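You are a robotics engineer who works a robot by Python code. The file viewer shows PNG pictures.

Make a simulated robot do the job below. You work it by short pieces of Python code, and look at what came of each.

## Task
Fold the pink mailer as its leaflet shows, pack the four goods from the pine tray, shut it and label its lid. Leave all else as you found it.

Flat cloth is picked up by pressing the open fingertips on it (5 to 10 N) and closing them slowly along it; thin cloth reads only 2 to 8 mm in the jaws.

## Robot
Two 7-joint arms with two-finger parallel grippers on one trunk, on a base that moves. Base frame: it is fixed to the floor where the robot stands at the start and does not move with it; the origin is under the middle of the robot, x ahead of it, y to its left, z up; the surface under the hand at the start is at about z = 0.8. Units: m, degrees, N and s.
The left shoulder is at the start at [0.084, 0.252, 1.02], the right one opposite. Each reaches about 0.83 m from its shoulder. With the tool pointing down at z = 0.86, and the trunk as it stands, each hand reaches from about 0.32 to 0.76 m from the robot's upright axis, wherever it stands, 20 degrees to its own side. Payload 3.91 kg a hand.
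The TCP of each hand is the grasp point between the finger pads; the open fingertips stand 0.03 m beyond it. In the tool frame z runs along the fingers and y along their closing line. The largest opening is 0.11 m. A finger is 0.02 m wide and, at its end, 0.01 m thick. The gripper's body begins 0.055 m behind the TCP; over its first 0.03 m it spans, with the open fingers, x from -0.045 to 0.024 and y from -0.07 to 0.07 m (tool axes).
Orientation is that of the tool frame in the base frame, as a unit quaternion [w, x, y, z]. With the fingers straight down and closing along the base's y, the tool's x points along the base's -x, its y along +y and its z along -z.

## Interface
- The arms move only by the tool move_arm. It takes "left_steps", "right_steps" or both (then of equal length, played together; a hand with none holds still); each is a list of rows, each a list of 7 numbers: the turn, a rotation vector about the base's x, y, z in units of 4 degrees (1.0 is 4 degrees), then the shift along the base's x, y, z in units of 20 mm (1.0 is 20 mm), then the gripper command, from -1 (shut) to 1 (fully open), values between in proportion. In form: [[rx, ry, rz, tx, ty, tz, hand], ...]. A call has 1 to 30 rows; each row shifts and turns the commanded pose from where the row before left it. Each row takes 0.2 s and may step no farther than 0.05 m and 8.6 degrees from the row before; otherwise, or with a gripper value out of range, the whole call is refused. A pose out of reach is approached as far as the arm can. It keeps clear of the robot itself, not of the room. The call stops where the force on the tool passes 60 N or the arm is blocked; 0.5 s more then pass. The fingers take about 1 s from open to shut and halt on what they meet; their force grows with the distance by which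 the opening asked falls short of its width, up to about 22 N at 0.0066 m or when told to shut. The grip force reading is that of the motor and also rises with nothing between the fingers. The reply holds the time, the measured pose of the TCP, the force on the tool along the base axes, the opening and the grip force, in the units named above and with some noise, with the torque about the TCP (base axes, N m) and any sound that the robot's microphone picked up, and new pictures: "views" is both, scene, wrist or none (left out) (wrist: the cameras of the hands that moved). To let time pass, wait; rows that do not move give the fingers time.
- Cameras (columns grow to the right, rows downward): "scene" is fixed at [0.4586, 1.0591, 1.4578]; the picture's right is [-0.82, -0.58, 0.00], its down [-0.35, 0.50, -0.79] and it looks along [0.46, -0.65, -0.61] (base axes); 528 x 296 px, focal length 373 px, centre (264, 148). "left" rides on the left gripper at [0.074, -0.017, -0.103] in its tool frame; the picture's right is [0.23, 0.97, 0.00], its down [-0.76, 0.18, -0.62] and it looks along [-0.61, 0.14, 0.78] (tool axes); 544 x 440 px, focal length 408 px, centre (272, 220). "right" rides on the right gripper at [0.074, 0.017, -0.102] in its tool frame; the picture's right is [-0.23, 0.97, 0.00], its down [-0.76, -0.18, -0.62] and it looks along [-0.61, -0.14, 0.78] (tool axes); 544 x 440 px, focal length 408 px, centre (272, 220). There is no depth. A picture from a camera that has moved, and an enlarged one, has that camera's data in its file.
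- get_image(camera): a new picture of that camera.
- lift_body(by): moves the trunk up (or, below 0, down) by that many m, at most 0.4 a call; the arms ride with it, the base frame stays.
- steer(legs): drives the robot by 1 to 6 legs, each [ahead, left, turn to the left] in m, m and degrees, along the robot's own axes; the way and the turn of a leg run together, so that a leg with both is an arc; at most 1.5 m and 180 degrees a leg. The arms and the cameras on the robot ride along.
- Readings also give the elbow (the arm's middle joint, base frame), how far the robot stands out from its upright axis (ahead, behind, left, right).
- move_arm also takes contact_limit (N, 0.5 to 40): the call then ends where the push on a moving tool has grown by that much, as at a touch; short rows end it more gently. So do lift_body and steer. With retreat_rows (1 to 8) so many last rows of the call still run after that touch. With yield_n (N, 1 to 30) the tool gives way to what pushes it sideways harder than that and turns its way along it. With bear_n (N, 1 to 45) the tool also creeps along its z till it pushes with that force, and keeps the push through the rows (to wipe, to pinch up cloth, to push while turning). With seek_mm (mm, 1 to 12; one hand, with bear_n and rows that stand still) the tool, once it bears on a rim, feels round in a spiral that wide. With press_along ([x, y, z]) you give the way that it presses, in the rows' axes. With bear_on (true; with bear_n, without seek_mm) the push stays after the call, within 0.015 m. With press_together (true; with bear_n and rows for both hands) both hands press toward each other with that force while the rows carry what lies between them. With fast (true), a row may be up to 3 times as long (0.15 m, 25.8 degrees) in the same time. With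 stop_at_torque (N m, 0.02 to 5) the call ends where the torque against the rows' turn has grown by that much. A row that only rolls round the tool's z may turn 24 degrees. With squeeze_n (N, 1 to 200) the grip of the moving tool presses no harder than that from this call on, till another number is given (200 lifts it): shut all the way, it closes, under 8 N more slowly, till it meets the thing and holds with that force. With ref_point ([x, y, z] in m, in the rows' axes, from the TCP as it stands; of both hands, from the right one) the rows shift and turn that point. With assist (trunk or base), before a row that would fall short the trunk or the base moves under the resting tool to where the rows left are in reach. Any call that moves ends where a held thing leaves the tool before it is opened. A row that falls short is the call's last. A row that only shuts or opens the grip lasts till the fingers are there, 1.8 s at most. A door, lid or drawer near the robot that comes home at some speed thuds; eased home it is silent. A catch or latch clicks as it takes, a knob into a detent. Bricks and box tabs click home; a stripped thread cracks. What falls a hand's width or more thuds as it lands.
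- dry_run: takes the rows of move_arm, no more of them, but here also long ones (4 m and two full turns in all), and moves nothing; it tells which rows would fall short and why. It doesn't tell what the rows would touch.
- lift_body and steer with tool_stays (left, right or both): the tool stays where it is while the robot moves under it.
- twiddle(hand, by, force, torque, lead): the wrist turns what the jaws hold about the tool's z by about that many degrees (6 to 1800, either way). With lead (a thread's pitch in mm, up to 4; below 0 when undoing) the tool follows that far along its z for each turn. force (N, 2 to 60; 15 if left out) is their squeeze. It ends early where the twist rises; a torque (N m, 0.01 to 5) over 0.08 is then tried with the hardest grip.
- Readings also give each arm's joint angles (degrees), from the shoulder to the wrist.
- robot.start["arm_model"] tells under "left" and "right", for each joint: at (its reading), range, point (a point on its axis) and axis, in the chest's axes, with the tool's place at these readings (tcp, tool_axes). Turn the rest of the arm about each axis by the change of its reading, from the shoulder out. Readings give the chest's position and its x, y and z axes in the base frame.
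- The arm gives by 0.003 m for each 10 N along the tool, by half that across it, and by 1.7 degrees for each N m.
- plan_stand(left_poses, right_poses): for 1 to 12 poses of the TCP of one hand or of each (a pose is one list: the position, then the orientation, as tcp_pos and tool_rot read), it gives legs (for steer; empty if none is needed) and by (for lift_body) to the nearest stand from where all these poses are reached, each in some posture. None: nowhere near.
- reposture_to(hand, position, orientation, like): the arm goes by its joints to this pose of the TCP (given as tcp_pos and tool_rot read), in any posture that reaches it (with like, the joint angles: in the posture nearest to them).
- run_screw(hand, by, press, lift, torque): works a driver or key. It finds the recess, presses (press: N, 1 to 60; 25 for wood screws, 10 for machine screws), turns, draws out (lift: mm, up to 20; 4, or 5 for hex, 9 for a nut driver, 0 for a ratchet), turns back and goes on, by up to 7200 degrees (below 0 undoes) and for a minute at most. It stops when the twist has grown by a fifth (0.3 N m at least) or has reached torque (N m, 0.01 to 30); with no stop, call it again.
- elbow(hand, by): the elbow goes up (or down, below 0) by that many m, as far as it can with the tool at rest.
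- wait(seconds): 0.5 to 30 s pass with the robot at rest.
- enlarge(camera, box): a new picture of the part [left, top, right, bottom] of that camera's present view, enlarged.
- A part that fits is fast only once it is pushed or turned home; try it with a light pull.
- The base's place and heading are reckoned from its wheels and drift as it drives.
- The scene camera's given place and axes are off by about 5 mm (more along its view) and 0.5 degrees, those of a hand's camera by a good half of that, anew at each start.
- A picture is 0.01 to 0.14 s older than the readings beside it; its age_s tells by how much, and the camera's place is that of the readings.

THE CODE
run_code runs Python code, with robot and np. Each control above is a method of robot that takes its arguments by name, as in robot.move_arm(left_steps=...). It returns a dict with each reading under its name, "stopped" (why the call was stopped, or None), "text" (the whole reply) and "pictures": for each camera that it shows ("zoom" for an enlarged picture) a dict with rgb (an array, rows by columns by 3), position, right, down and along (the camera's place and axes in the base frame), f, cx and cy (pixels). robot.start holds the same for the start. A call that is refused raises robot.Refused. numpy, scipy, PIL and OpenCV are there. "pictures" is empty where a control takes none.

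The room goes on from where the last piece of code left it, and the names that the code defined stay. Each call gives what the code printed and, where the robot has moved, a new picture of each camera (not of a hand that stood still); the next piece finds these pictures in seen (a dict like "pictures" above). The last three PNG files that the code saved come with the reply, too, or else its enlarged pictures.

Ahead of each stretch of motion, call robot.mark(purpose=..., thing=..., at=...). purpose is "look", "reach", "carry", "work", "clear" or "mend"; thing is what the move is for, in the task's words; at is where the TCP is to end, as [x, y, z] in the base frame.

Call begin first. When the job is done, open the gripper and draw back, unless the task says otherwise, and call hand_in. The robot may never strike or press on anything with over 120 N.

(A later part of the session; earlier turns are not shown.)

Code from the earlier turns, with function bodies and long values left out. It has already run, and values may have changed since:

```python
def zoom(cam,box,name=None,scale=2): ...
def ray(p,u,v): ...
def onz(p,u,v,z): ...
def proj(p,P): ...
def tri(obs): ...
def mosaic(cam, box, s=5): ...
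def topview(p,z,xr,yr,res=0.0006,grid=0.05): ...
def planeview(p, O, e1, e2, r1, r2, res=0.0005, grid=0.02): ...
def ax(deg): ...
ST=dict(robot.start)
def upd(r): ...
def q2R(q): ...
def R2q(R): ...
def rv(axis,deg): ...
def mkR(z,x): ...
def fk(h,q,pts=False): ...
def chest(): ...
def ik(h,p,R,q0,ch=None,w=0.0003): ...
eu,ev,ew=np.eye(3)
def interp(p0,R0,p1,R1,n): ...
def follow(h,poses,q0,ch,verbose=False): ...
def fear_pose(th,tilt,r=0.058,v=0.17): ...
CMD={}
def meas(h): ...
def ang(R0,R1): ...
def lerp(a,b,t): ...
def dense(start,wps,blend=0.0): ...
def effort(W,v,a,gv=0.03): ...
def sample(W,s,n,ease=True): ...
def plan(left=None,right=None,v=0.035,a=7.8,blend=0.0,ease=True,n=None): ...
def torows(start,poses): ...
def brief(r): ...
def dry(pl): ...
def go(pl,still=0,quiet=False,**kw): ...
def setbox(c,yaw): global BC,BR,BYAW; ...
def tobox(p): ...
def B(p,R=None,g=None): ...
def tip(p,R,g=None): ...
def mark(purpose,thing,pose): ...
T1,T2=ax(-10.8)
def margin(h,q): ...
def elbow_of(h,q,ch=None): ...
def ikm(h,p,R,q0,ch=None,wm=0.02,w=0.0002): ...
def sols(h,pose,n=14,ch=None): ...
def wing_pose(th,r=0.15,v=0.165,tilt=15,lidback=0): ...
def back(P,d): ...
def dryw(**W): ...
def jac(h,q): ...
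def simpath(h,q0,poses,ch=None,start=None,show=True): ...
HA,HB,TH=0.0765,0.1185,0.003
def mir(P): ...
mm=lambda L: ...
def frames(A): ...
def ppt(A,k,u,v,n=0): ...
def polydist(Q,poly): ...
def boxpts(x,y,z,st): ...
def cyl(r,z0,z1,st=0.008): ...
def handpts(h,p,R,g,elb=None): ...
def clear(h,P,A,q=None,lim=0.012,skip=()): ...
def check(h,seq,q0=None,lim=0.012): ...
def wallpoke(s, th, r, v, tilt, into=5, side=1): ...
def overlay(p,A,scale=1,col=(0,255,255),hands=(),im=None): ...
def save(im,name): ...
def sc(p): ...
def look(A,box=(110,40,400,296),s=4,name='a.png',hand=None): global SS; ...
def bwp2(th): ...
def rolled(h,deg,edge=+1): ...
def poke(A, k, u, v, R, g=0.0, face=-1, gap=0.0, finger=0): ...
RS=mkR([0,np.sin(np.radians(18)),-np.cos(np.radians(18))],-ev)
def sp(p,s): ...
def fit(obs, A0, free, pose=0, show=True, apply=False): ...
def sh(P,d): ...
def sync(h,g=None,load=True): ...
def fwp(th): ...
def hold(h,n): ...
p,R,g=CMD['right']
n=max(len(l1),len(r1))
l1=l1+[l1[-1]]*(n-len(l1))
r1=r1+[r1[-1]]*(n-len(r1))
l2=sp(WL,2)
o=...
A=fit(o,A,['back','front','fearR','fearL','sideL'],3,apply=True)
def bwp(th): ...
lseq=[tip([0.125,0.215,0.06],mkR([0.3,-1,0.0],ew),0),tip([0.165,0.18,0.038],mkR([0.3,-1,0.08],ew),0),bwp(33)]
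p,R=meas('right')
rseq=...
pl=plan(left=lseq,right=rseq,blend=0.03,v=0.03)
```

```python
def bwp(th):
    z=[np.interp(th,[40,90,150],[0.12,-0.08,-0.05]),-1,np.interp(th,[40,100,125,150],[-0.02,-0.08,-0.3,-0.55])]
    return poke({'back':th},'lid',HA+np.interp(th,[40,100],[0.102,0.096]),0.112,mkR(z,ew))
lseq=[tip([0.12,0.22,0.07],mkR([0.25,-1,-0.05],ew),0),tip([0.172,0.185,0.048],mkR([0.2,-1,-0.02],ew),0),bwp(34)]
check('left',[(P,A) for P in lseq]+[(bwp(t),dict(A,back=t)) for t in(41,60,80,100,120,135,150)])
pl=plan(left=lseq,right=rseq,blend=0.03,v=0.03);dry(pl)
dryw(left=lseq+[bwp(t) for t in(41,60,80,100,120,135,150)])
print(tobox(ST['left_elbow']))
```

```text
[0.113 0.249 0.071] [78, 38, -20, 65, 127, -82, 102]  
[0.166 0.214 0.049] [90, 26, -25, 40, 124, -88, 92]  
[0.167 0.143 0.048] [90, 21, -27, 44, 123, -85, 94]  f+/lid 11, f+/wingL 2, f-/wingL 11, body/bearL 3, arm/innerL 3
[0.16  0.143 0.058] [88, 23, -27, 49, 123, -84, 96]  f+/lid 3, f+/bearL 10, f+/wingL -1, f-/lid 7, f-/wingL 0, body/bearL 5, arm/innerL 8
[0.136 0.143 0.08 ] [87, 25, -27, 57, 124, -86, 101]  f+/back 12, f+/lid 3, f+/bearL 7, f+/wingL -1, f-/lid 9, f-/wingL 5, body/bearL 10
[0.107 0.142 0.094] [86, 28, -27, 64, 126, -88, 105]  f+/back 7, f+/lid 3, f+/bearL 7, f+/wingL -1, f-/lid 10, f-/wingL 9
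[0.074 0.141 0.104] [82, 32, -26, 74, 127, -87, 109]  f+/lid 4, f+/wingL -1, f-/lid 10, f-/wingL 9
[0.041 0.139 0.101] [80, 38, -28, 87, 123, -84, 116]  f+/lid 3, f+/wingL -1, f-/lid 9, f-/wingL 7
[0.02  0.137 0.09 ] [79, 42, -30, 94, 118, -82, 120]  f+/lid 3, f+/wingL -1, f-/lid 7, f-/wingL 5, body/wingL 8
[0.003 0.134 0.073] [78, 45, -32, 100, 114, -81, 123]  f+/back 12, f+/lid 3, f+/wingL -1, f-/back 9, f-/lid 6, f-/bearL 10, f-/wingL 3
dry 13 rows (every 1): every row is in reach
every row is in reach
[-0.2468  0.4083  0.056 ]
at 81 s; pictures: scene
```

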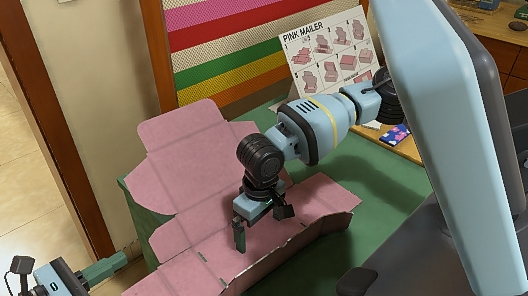

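```python
sync('left')
pl=plan(left=lseq,right=rseq,blend=0.03,v=0.03)
mark('reach','back wall of the pink mailer',lseq[-1])
r=go(pl,still=1)
r=go({'right':[CMD['right']]*4},bear_n=20,press_along=[0,0,-1],bear_on=True)
mark('work','back wall of the pink mailer',bwp(150))
r=go(plan(left=[bwp(t) for t in range(40,101,5)],v=0.018),still=2)
look(dict(A,back=100),box=(110,40,400,296),s=3,name='c.png')
if np.linalg.norm(r['left_force'])<6:
    r=go(plan(left=[bwp(t) for t in range(105,144,5)]+[bwp(143)],v=0.016),still=3)
    look(dict(A,back=143),box=(110,100,400,296),s=3,hand=['left'])
```

```text
t=83.9 stopped=None
 l p=[0.1653 0.1442 0.0495] F=[ 0.1 -0.4  0.5] T=[0.01 0.   0.  ] open=0.0003 grip=17.0 q=[89, 22, -26, 47, 122, -85, 95]
 r p=[-0.0024 -0.2438  0.0337] F=[ 0.3 -0.   1. ] T=[ 0.01 -0.11 -0.02] open=0.1101 grip=0.0 q=[133, 55, -100, 116, 101, -69, -27]
 left joints allow a turn about the tool's z of: [270.0, -80.0] | right joints allow a turn about the tool's z of: [200.0, -140.0]
  err left [-1.4  1.9  1.4] 0.4
  err right [-2.2  1.1 -2.8] 0.4
t=84.9 stopped=None
 l p=[0.1656 0.1452 0.0504] F=[ 0.3 -0.2 -0.5] T=[-0.    0.01  0.01] open=0.0003 grip=17.5 q=[89, 22, -26, 46, 122, -85, 94]
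 r p=[-0.0025 -0.2439  0.0333] F=[-1.6 -1.8 19.3] T=[-0.06  0.24  0.02] open=0.1101 grip=0.1 q=[133, 55, -100, 116, 101, -69, -28]
 right joints allow a turn about the tool's z of: [200.0, -140.0]
  err right [-2.3  1.  -3.2] 0.2
t=87.0 stopped=None
 l p=[0.0716 0.1447 0.1037] F=[ 1.7  0.5 -0.4] T=[ 0.01 -0.01  0.06] open=0.0003 grip=17.6 q=[81, 32, -25, 75, 127, -87, 109]
 r p=[-0.0026 -0.2436  0.0332] F=[-1.4 -0.8 19.5] T=[-0.03  0.21  0.16] open=0.1101 grip=0.1 q=[132, 55, -100, 116, 100, -69, -28]
 left joints allow a turn about the tool's z of: [290.0, -70.0]
  err left [-1.1  4.2  0.2] 0.3
t=88.9 stopped=None
 l p=[0.01   0.138  0.0838] F=[3.9 1.4 2.7] T=[-0.06 -0.06  0.04] open=0.0003 grip=17.6 q=[78, 44, -31, 98, 116, -81, 121]
 r p=[-0.0021 -0.2444  0.0333] F=[-1.7 -0.3 19. ] T=[-0.01  0.24  0.49] open=0.1101 grip=0.0 q=[132, 55, -100, 116, 101, -69, -29]
 left joints allow a turn about the tool's z of: [300.0, -60.0]
  err left [0.3 2.6 2.3] 0.7
at 89 s; pictures: scene, right, left, c.png, a.png, b.png
```

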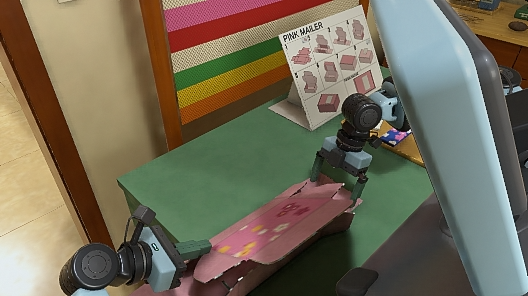

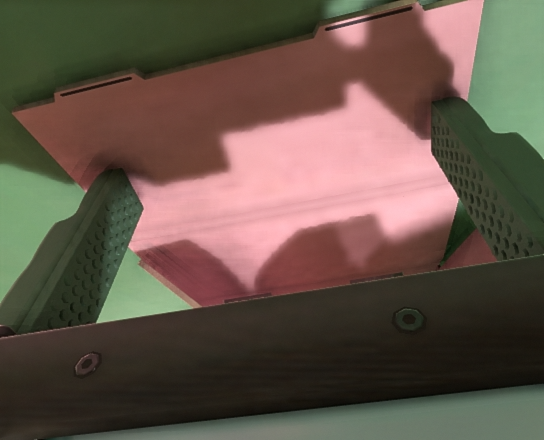

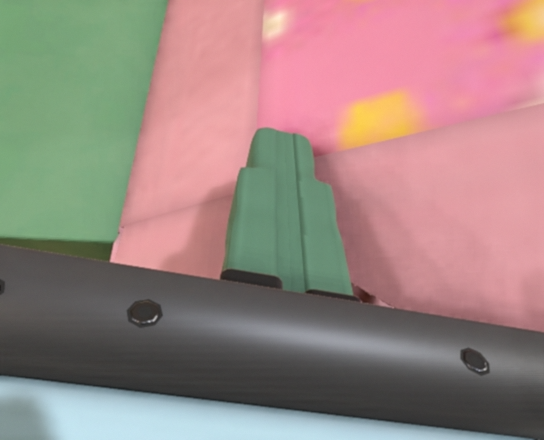

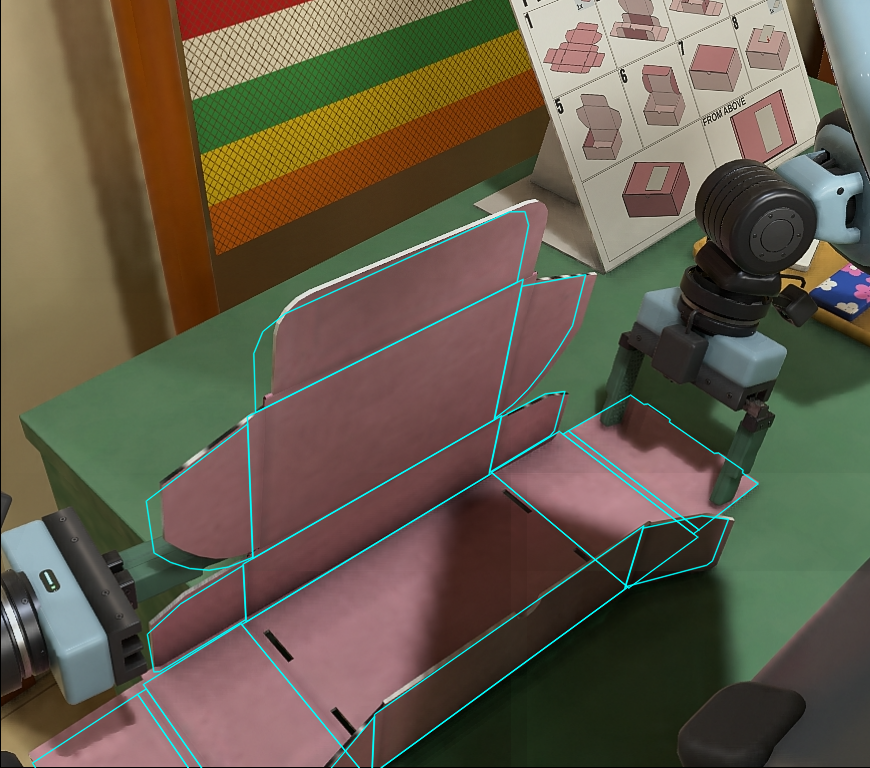

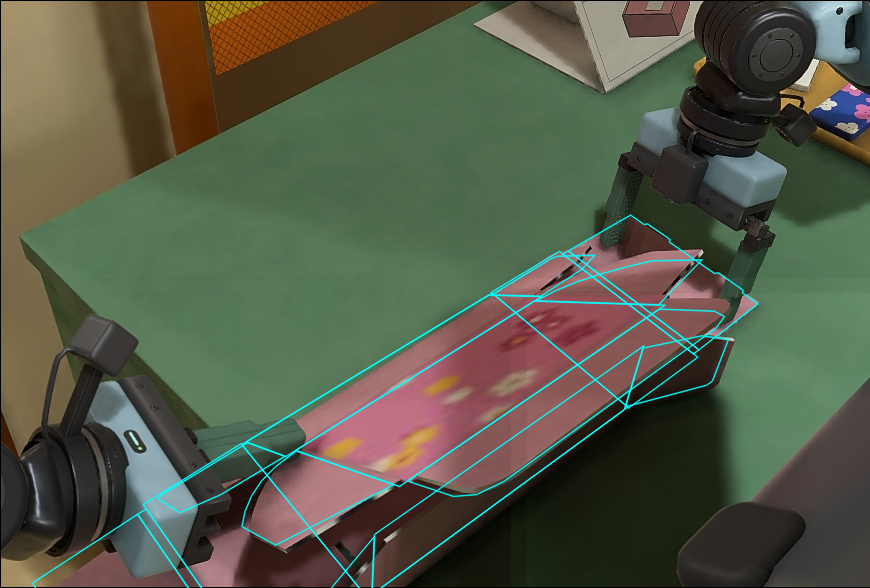

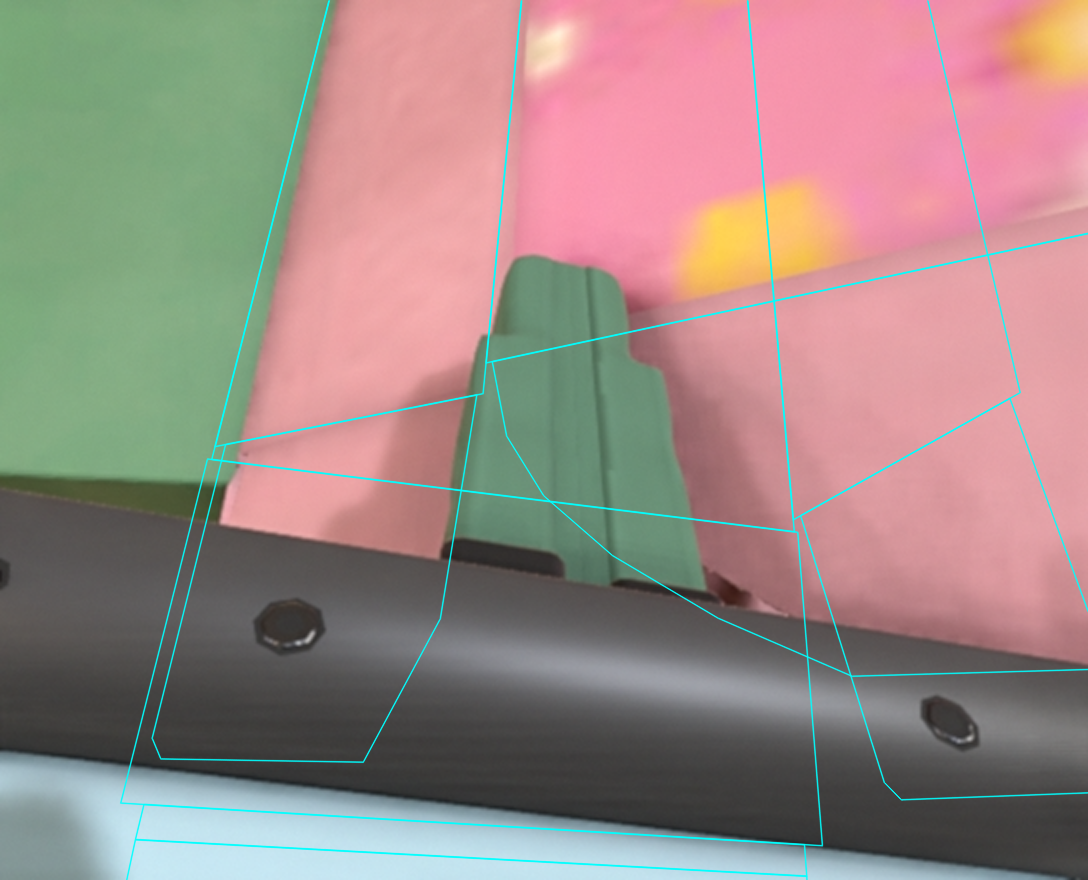

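```python
r=go(plan(left=[bwp(t) for t in (146,149,152,155)],v=0.006),still=3,contact_limit=9)
for i in range(3):
    r=upd(robot.wait(seconds=2));print(np.round(BR.T@np.array(r['left_force']),2))
look(dict(A,back=153),box=(110,100,400,296),s=3,hand=['left','right'])
```

```text
t=90.5 stopped=stopped in row 5 (left hand): the force on the tool changed by as much as was asked; the commanded pose now lies on the row's line, as far along as the tool got
 l p=[0.0035 0.1361 0.0781] F=[ 3.  -0.8  5.1] T=[-0.11 -0.06  0.09] open=0.0003 grip=17.1 q=[78, 46, -31, 100, 114, -80, 123]
 r p=[-0.0021 -0.2443  0.0333] F=[-2.   0.2 19.4] T=[-0.01  0.2   0.53] open=0.1101 grip=0.0 q=[132, 55, -100, 116, 101, -69, -29]
 left joints allow a turn about the tool's z of: [300.0, -50.0] | stopped in row 5 (left hand): the force on the tool changed by as much as was asked; the commanded pose now lies on the row's line, as far along as the tool got
  err left [ 4.9  0.5 12.2] 1.2
[ 3.51 -2.26  4.3 ]
[ 3.14 -1.64  3.  ]
[ 3.51 -0.71  2.7 ]
at 97 s; pictures: scene, left, a.png, b.png, c.png
```

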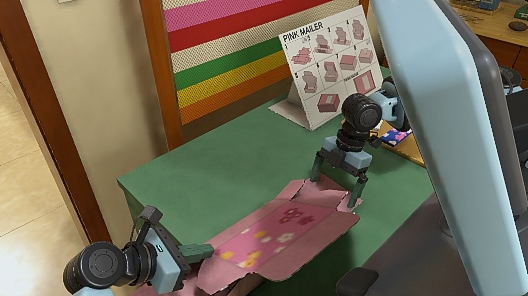

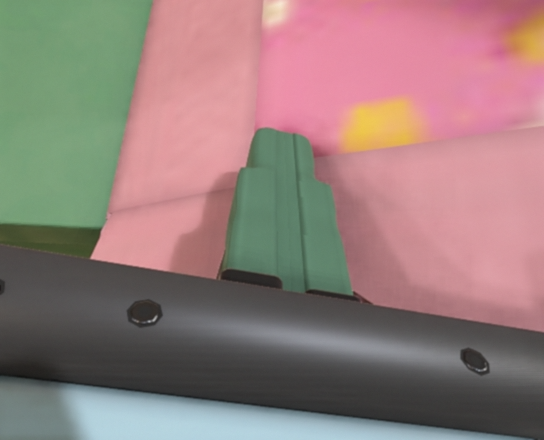

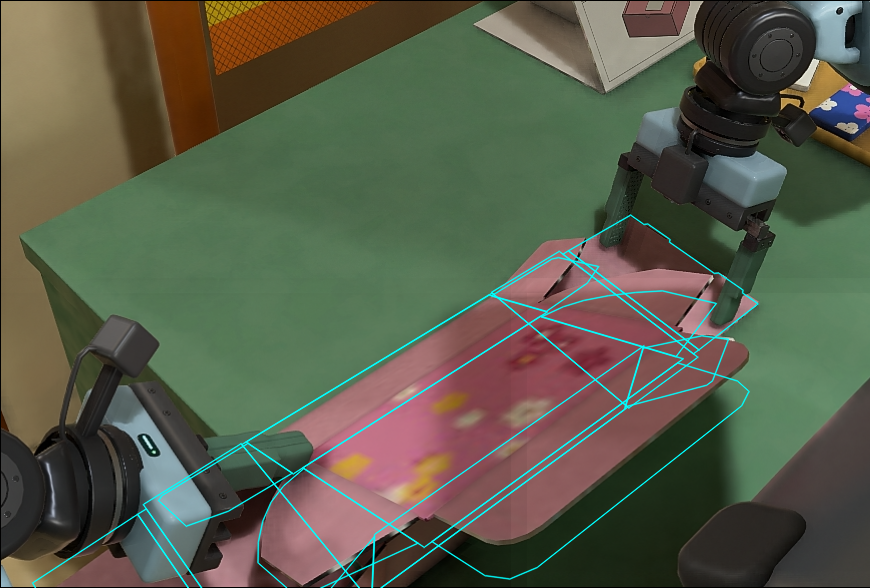

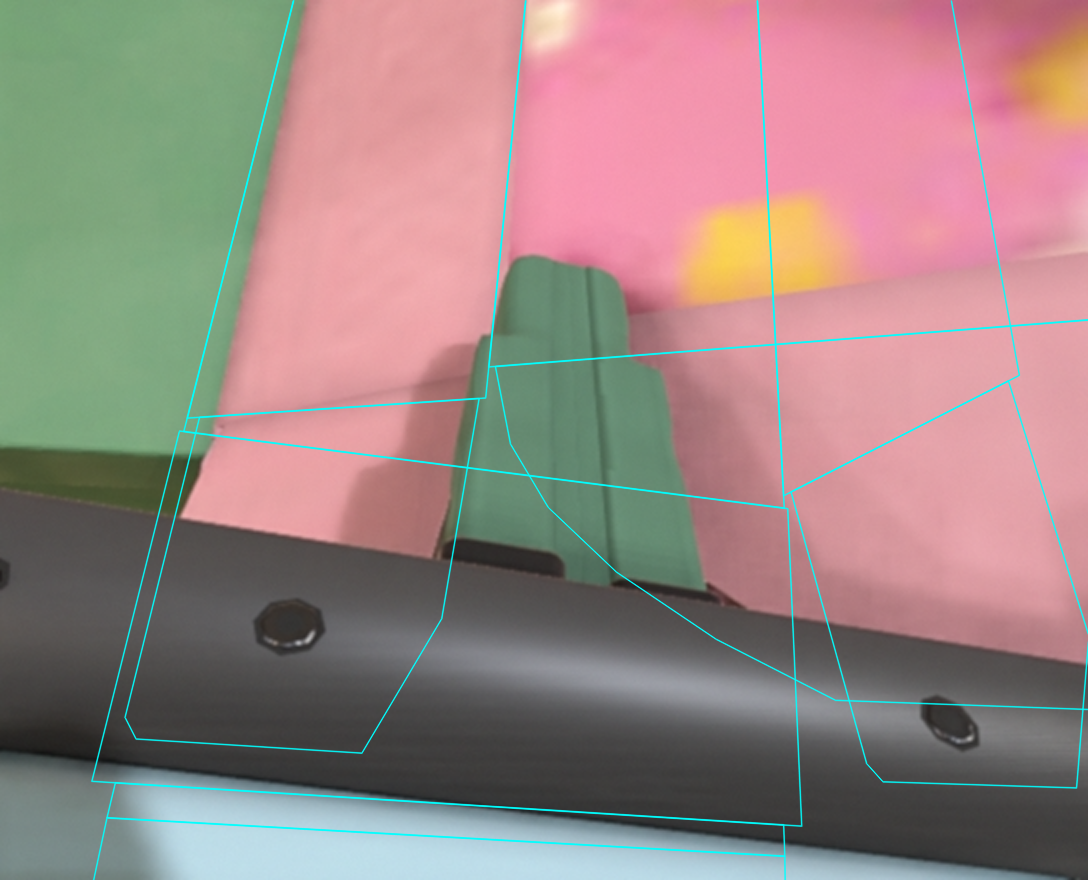

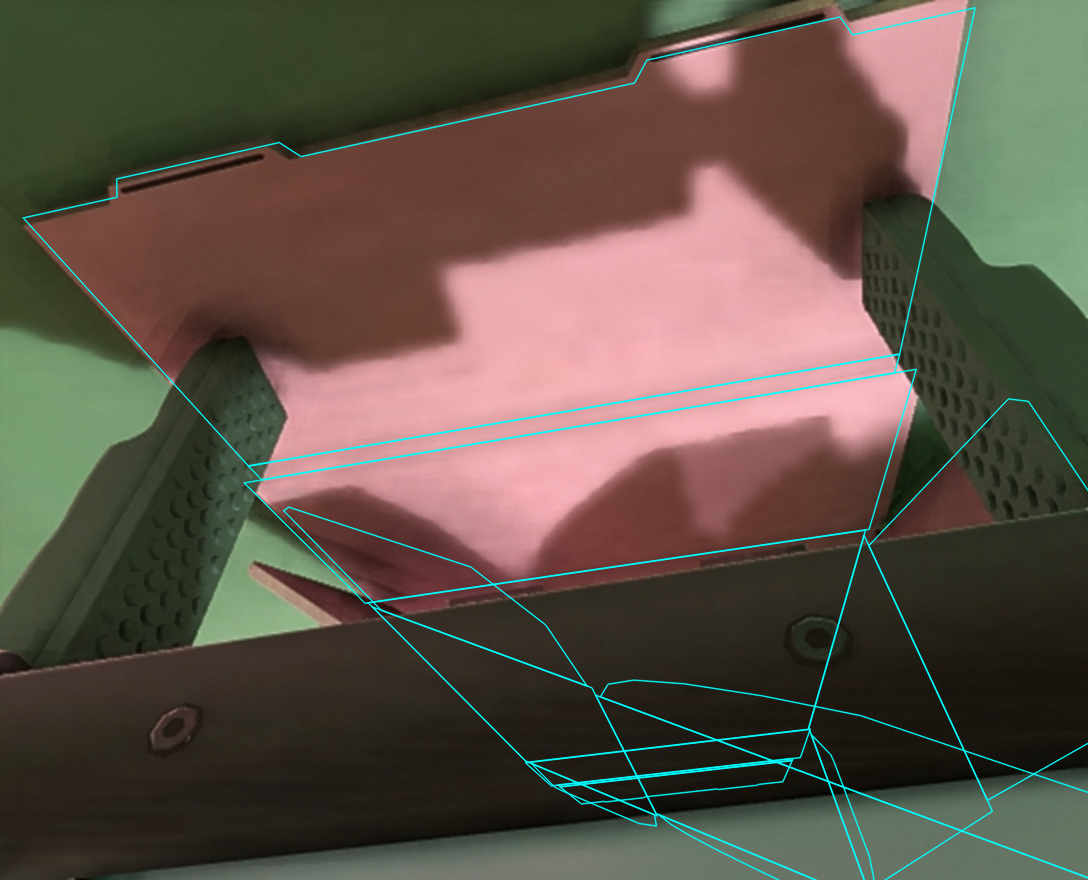

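```python
sync('left')
def bwp(th):
    z=[np.interp(th,[40,90,150],[0.12,-0.08,-0.05]),-1,np.interp(th,[40,100,125,148,158],[-0.02,-0.08,-0.3,-0.55,-0.7])]
    return poke({'back':th},'lid',HA+np.interp(th,[40,100],[0.102,0.096]),0.113,mkR(z,ew))
for t in (152,155,158):
    r=go(plan(left=[bwp(t)],v=0.004),still=2,quiet=True);F=BR.T@np.array(r['left_force']);print(t,F.round(1),tobox(r['left_tcp_pos']))
    if np.linalg.norm(F)>12: break
r=upd(robot.wait(seconds=2));print(np.round(BR.T@np.array(r['left_force']),2))
look(dict(A,back=153),box=(110,100,400,296),s=3,name='c.png')
r=go(plan(left=[bwp(x) for x in range(t-5,64,-5)],v=0.02),still=3)
look(dict(A,back=80),box=(110,40,400,296),s=4,hand=['left'])
```

```text
152 [ 1.5 -0.2  9.8] [0.0015 0.1358 0.0747]
155 [ 1.7 -0.1 11.1] [-0.0011  0.1338  0.0732]
158 [ 1.9 -0.9 15.2] [-0.0025  0.1336  0.0703]
[-0.21 -0.37 12.7 ]
t=104.4 stopped=None
 l p=[0.1259 0.1441 0.0854] F=[-0.1 -0.4  1.2] T=[ 0.01 -0.01 -0.01] open=0.0003 grip=17.1 q=[87, 26, -27, 59, 125, -88, 102]
 r p=[-0.0021 -0.2443  0.0332] F=[-1.6 -0.6 20.7] T=[-0.01  0.28  0.5 ] open=0.1101 grip=0.1 q=[132, 55, -100, 116, 101, -69, -29]
 left joints allow a turn about the tool's z of: [280.0, -80.0]
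  err left [ 1.1  0.5 -1.1] 0.6
at 104 s; pictures: scene, left, c.png, a.png, b.png
```

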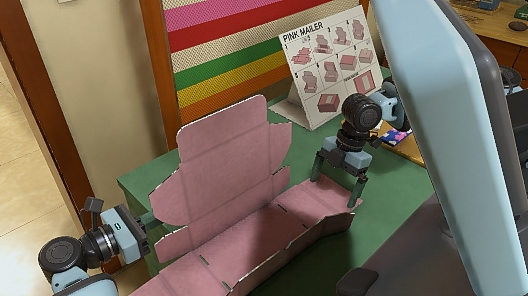

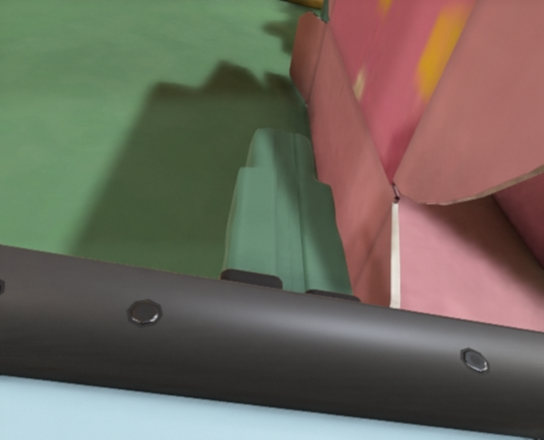

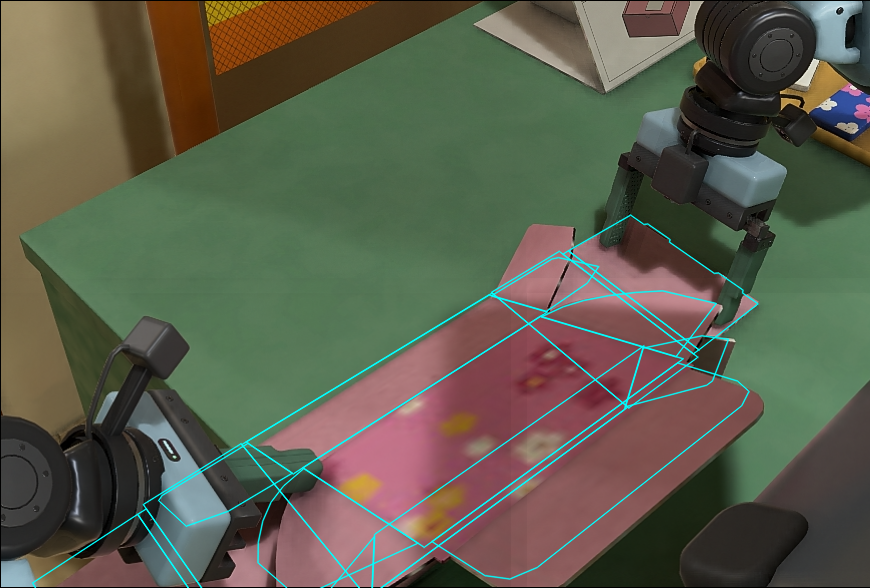

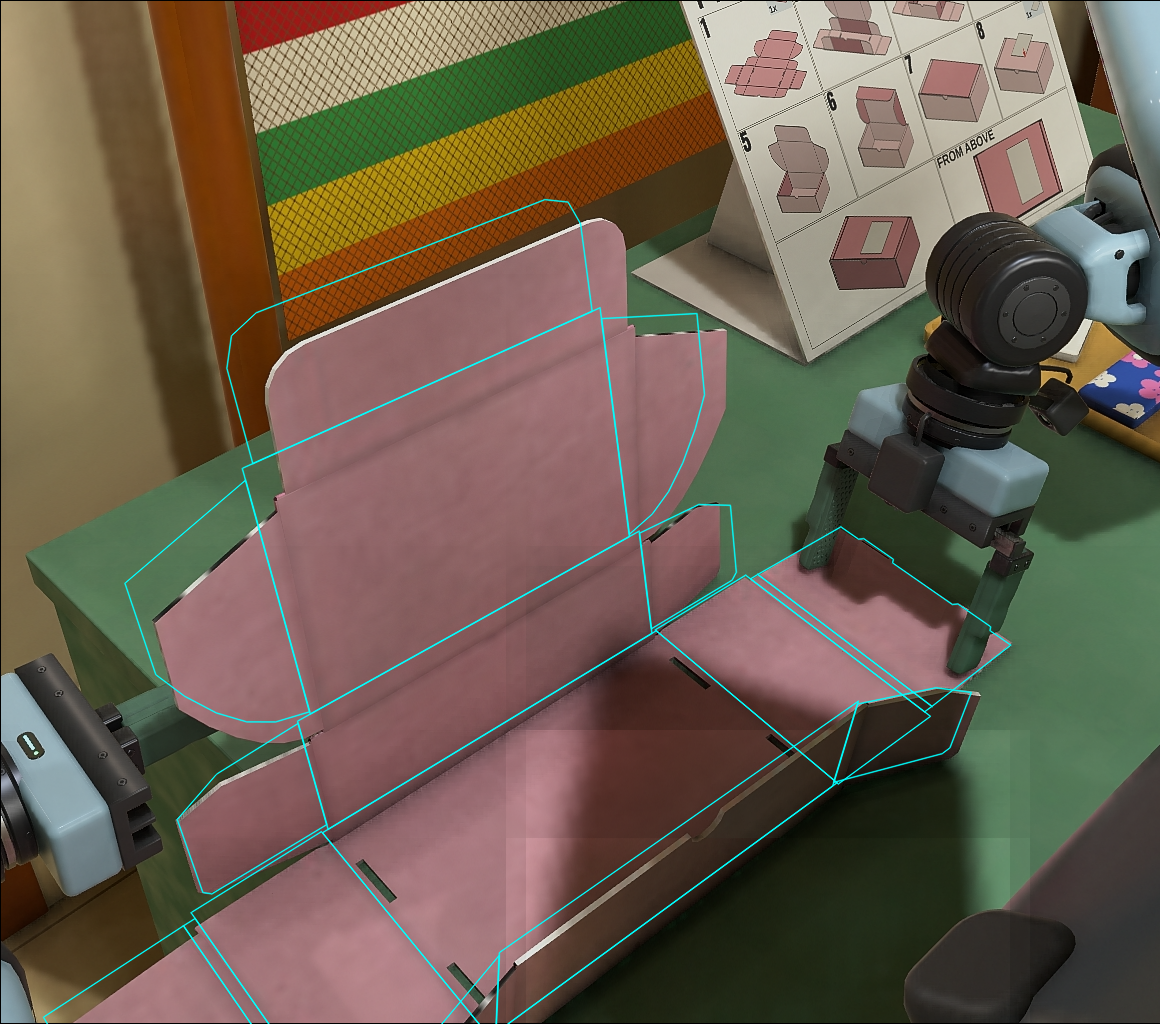

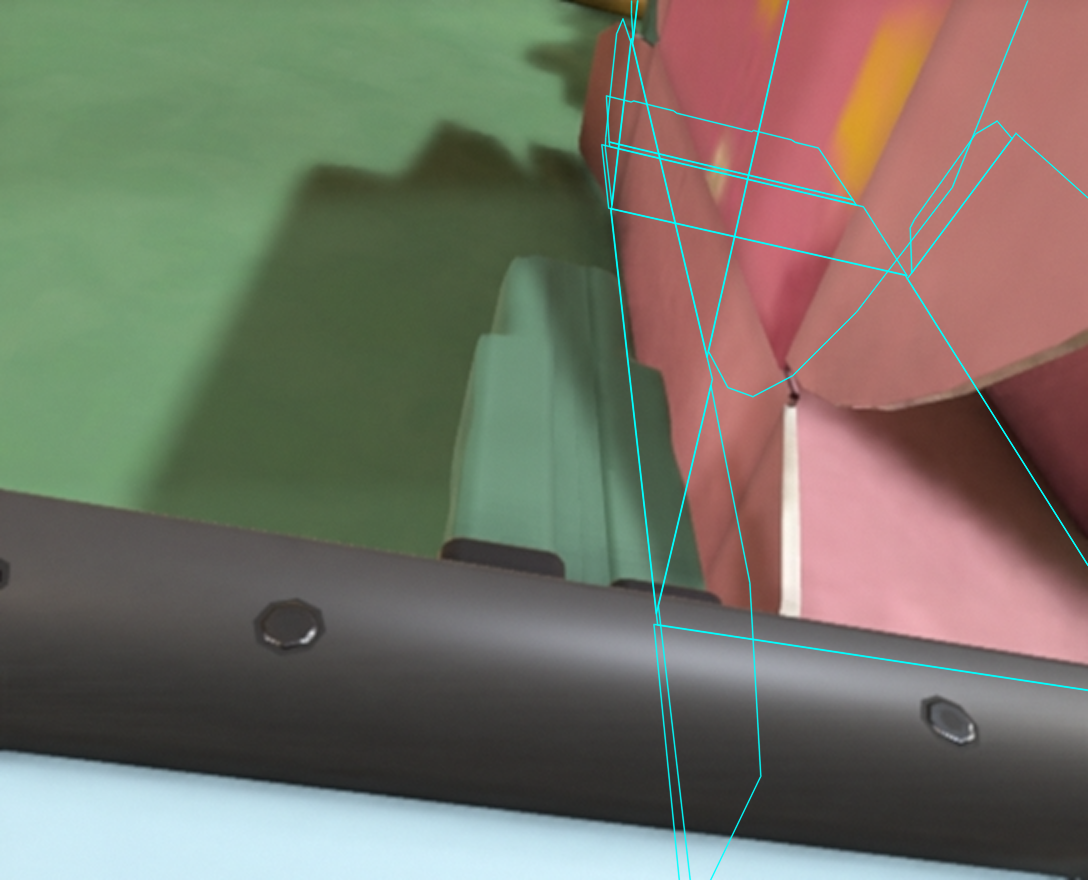

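```python
l2=sp(WL,2)
o=[(SS,'front',-153.5,115,515,964,0),(SS,'front',-153.5,-115,863,703,0),(SS,'fearR',-135,-187,979,695,0),
(SS,'base',56,112,361,861),(SS,'base',25,112,393,900),(SS,'base',-25,112,451,964),(SS,'base',56,-112,674,658),(SS,'base',25,-112,708,686),(SS,'base',-25,-112,770,735),(SS,'innerR',-71,-277,1012,644),
(SS,'lid',301.5,107.5,275,498),(SS,'lid',301.5,-107.5,632,325),(SS,'wingL',272,174.5,155,622),(SS,'wingR',272,-174.5,726,332),(SS,'back',152.5,115,309,740),(SS,'bearL',135,187,178,823),(SS,'bearR',135,-187,720,507),(SS,'sideL',77.5,195.5,196,929),
(l2,'back',152.5,115,793,400,0)]
A=fit(o,A,['back','lid','front','fearR','bearL','bearR','wingL','wingR','sideL'],3,apply=True);print(BYAW,BC@T1,BC@T2)
look(A,box=(110,40,400,296),s=3,hand=['left'])
```

```text
{'back': 85.2, 'front': 83.9, 'fearR': -22.2, 'fearL': -14.2, 'sideL': -1.9, 'lid': 0.9, 'bearL': -12.7, 'bearR': -11.2, 'wingL': 2.7, 'wingR': 2.9} pose(u,v,yaw,w) [-6.6  0.2  1.3] res [-1. -1.  2.  0. -0.  0. -1.  1.  0. -0. -0.  2. -1. -1.  1.  0. -1.  1.  1. -1. -2.  3. -1.  2. -1.  1.  0. -1.  2.  2. -1.  0.  1. -3.  1. -0. -1.
 -3.]
-13.885481614428265 0.629987766625594 0.7752610683518337
at 104 s; pictures: a.png, b.png
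```

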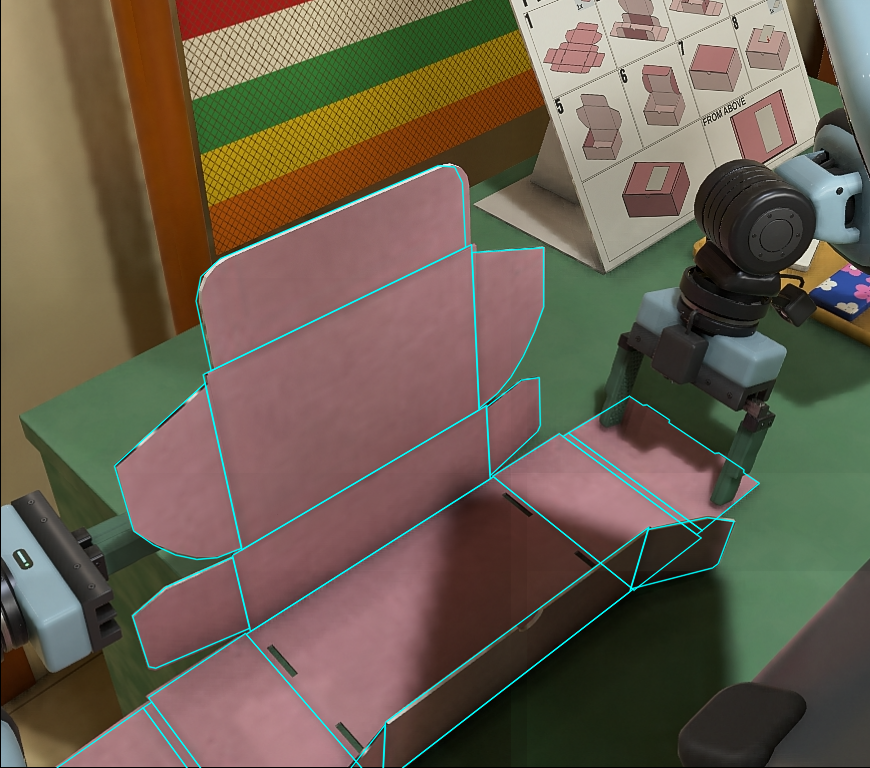

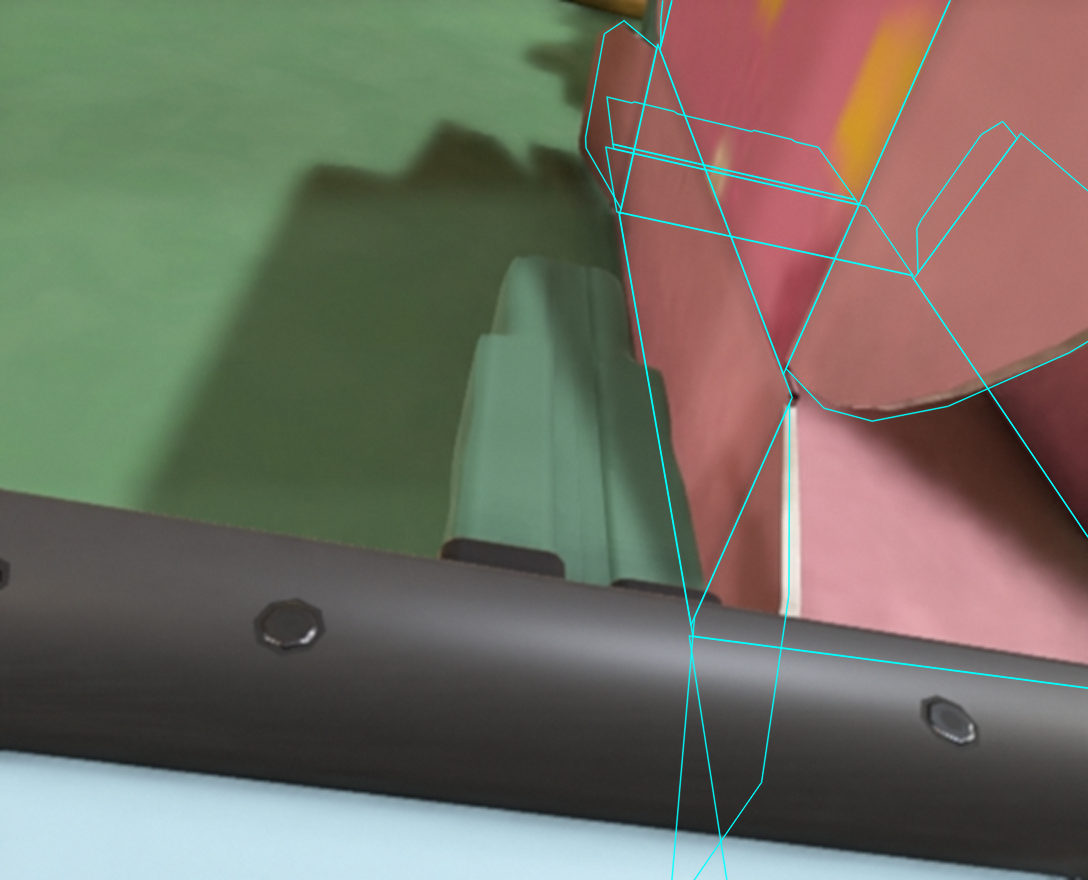

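```python
def earR(s,side,psi):
    zu=np.interp(psi,[-20,40,100,160],[-0.12,-0.05,0.12,0.35])*s if s>0 else np.interp(psi,[-20,40,100,160],[0.25,0.1,-0.05,-0.25])
    return mkR([zu,-side,np.interp(psi,[40,160],[-0.75,-0.95])],-eu)
def earp(s,side,psi,A,d=0.052,r=0.026,gap=0):
    k=('bear' if s>0 else 'fear')+('L' if side>0 else 'R');w='back' if s>0 else 'front'
    AA=dict(A);AA[k]=psi;AA[w]=np.interp(psi,[-15,10,70,120],[A[w],A[w]+7,90,A[w]-3])
    return poke(AA,k,s*(HA+r),side*(0.115+d),earR(s,side,psi),gap=gap),AA
p,R=meas('left')
Rmid=lerp((p,BR.T@R,0),(p,earR(1,1,-20),0),0.45)[1]
app=[tip([0.135,0.19,0.08],lerp((p,BR.T@R,0),(p,earR(1,1,-20),0),0.12)[1],0),tip([0.13,0.2,0.055],Rmid,0),tip([0.125,0.18,0.036],earR(1,1,-20),0),earp(1,1,-20,A)[0]]
check('left',[(P,A) for P in app]+[earp(1,1,t,A) for t in(-10,10,30,50,70,90,110,130,145,160)])
dryw(left=app+[earp(1,1,t,A)[0] for t in(-10,30,70,110,160)])
```

```text
[0.137 0.22  0.083] [96, 28, -28, 40, 123, -104, 85]  
[0.135 0.228 0.064] [102, 26, -33, 30, 113, -111, 50]  
[0.128 0.204 0.054] [96, 32, -35, 58, 102, -101, 16]  
[0.111 0.183 0.046] [92, 33, -34, 66, 102, -98, 21]  f+/bearL 2, f-/bearL 2
[0.102 0.188 0.046] [90, 35, -33, 70, 103, -97, 22]  f+/bearL -1, f-/bearL -1
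[0.08  0.192 0.043] [86, 38, -31, 78, 104, -95, 25]  f+/bearL 0, f-/bearL -1
[0.062 0.189 0.04 ] [82, 41, -30, 84, 105, -93, 27]  f+/bearL 1, f-/bearL -1
[0.046 0.179 0.04 ] [79, 43, -29, 91, 104, -89, 30]  f+/bearL 3, f+/sideL 12, f-/bearL -1, body/wingL 10
[0.034 0.163 0.041] [77, 44, -29, 98, 102, -85, 35]  f+/bearL 4, f+/sideL 12, f-/bearL -1
[0.025 0.145 0.044] [76, 44, -29, 103, 98, -82, 40]  f+/bearL 5, f-/bearL -1
[0.021 0.126 0.046] [75, 44, -30, 108, 94, -79, 44]  f+/bearL 4, f-/bearL -1
[0.027 0.109 0.047] [76, 42, -32, 110, 89, -77, 48]  f+/bearL 3, f-/bearL -1
[0.035 0.099 0.046] [77, 41, -34, 110, 85, -76, 50]  f+/bearL 1, f-/bearL -1
[0.045 0.09  0.046] [78, 39, -35, 110, 82, -75, 52]  f+/bearL 0, f-/bearL -1
every row is in reach
at 104 s; pictures: scene
```

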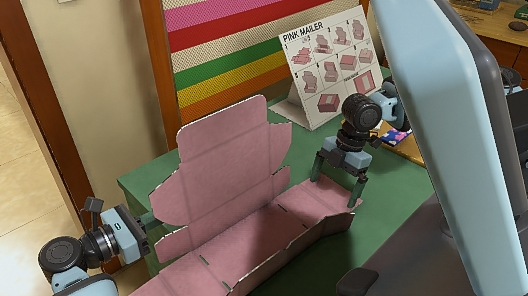

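```python
sync('left')
app=[tip([0.135,0.16,0.075],lerp((p,BR.T@R,0),(p,earR(1,1,-20),0),0.3)[1],0),tip([0.128,0.17,0.04],lerp((p,BR.T@R,0),(p,earR(1,1,-20),0),0.9)[1],0),earp(1,1,-20,A,gap=0.002)[0]]
check('left',[(P,A) for P in app])
mark('reach','left back ear of the pink mailer',app[-1])
go(plan(left=app,blend=0.02,v=0.025),quiet=True)
mark('work','left back ear of the pink mailer',earp(1,1,160,A)[0])
r=go(plan(left=[earp(1,1,t,A)[0] for t in range(-10,101,10)],v=0.014),still=2)
look(dict(A,bearL=100),box=(110,100,400,296),s=3,name='c.png')
if np.linalg.norm(r['left_force'])<6:
    r=go(plan(left=[earp(1,1,t,A)[0] for t in range(110,151,10)],v=0.012),still=3)
    look(dict(A,bearL=150),box=(110,100,400,296),s=4,hand=['left'])
```

```text
[0.139 0.189 0.081] [98, 25, -30, 41, 118, -104, 70]  
[0.132 0.195 0.057] [98, 29, -34, 53, 103, -103, 23]  
[0.113 0.182 0.046] [92, 32, -33, 66, 102, -98, 20]  f+/bearL 4, f-/bearL 4
t=110.2 stopped=None
 l p=[0.0219 0.1353 0.0451] F=[ 0.9  0.8 -0.3] T=[ 0.03 -0.02  0.06] open=0.0003 grip=16.8 q=[75, 44, -30, 106, 97, -81, 42]
 r p=[-0.001  -0.2446  0.0332] F=[-2.5 -0.8 21.3] T=[0.01 0.3  0.45] open=0.1101 grip=0.1 q=[132, 55, -100, 116, 101, -69, -29]
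 left joints allow a turn about the tool's z of: [210.0, -130.0]
  err left [ 0.2 -0.6 -0.1] 0.4
t=112.1 stopped=None
 l p=[0.0369 0.0958 0.047 ] F=[-1.2  0.3  0.6] T=[-0.   -0.02  0.01] open=0.0003 grip=17.3 q=[77, 40, -33, 110, 84, -75, 50]
 r p=[-0.001  -0.2446  0.0332] F=[-2.1 -1.2 19.5] T=[0.01 0.26 0.48] open=0.1101 grip=0.2 q=[132, 55, -100, 116, 101, -69, -29]
 left joints allow a turn about the tool's z of: [220.0, -120.0]
  err left [-0.9  0.5  1.3] 0.7
at 112 s; pictures: scene, left, c.png, a.png, b.png
```

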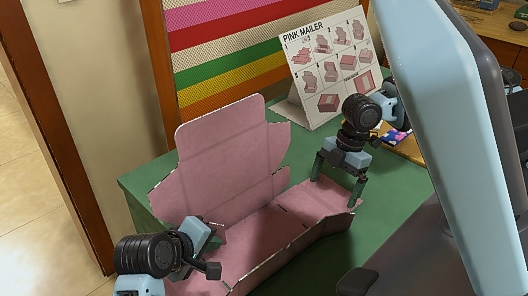

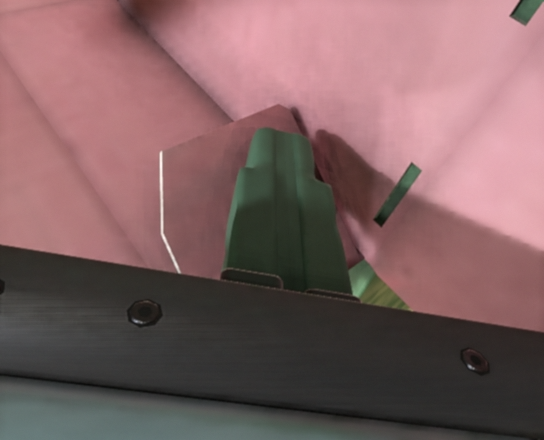

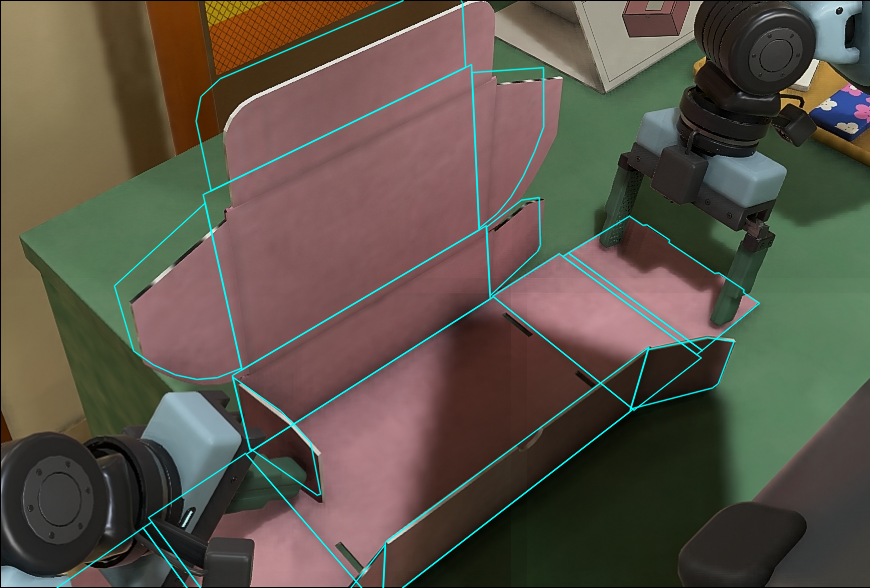

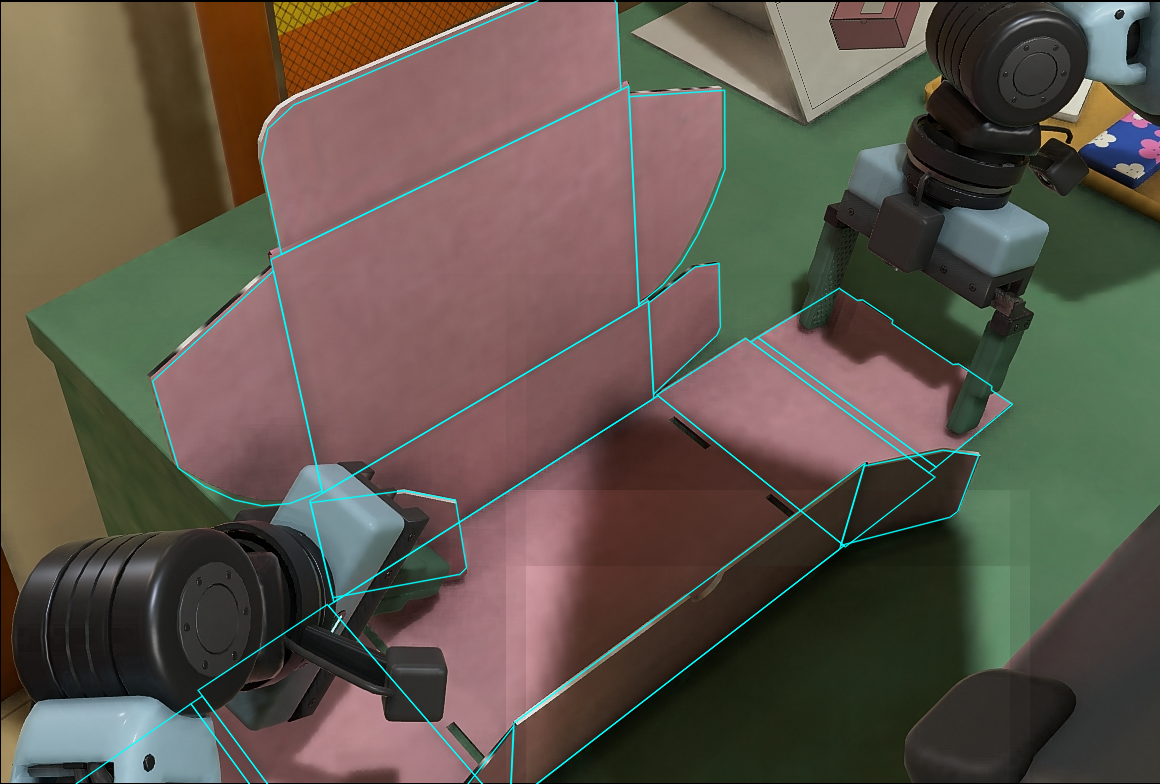

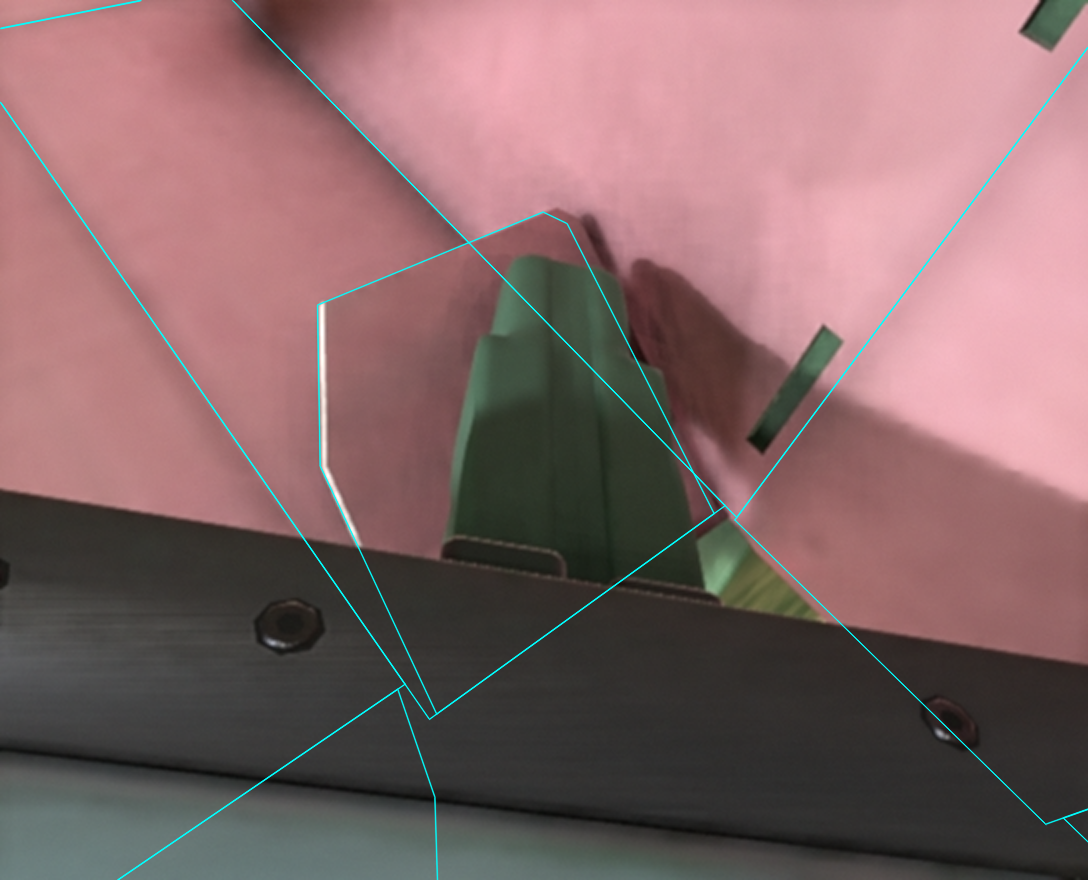

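```python
r=go(plan(left=[earp(1,1,t,A)[0] for t in (155,159)],v=0.005),still=10)
r=go(plan(left=[earp(1,1,t,A)[0] for t in range(150,64,-10)]+[earp(1,1,65,A,gap=0.006)[0]],v=0.018),still=2)
look(dict(A,bearL=90),box=(110,100,400,296),s=4,hand=['left'])
```

```text
t=114.6 stopped=None
 l p=[0.0435 0.0899 0.0467] F=[-1.1  0.4  0.9] T=[-0.   -0.02 -0.02] open=0.0003 grip=17.7 q=[78, 39, -34, 110, 82, -75, 51]
 r p=[-0.001  -0.2446  0.0332] F=[-1.9  0.2 20.6] T=[0.05 0.26 0.46] open=0.1101 grip=0.1 q=[132, 55, -100, 116, 101, -69, -29]
 left joints allow a turn about the tool's z of: [220.0, -120.0]
  err left [-0.7 -0.2  0.7] 0.5
t=116.5 stopped=None
 l p=[0.0392 0.1734 0.0401] F=[ 0.5 -0.2  0.3] T=[ 0.   -0.01  0.  ] open=0.0003 grip=17.5 q=[77, 44, -28, 95, 103, -87, 32]
 r p=[-0.001  -0.2446  0.0332] F=[-1.2 -0.6 20.9] T=[-0.02  0.29  0.43] open=0.1101 grip=0.1 q=[132, 55, -100, 116, 101, -69, -29]
 left joints allow a turn about the tool's z of: [200.0, -140.0]
  err left [-0.1  0.6 -0.2] 0.3
at 117 s; pictures: scene, left, a.png, b.png
```

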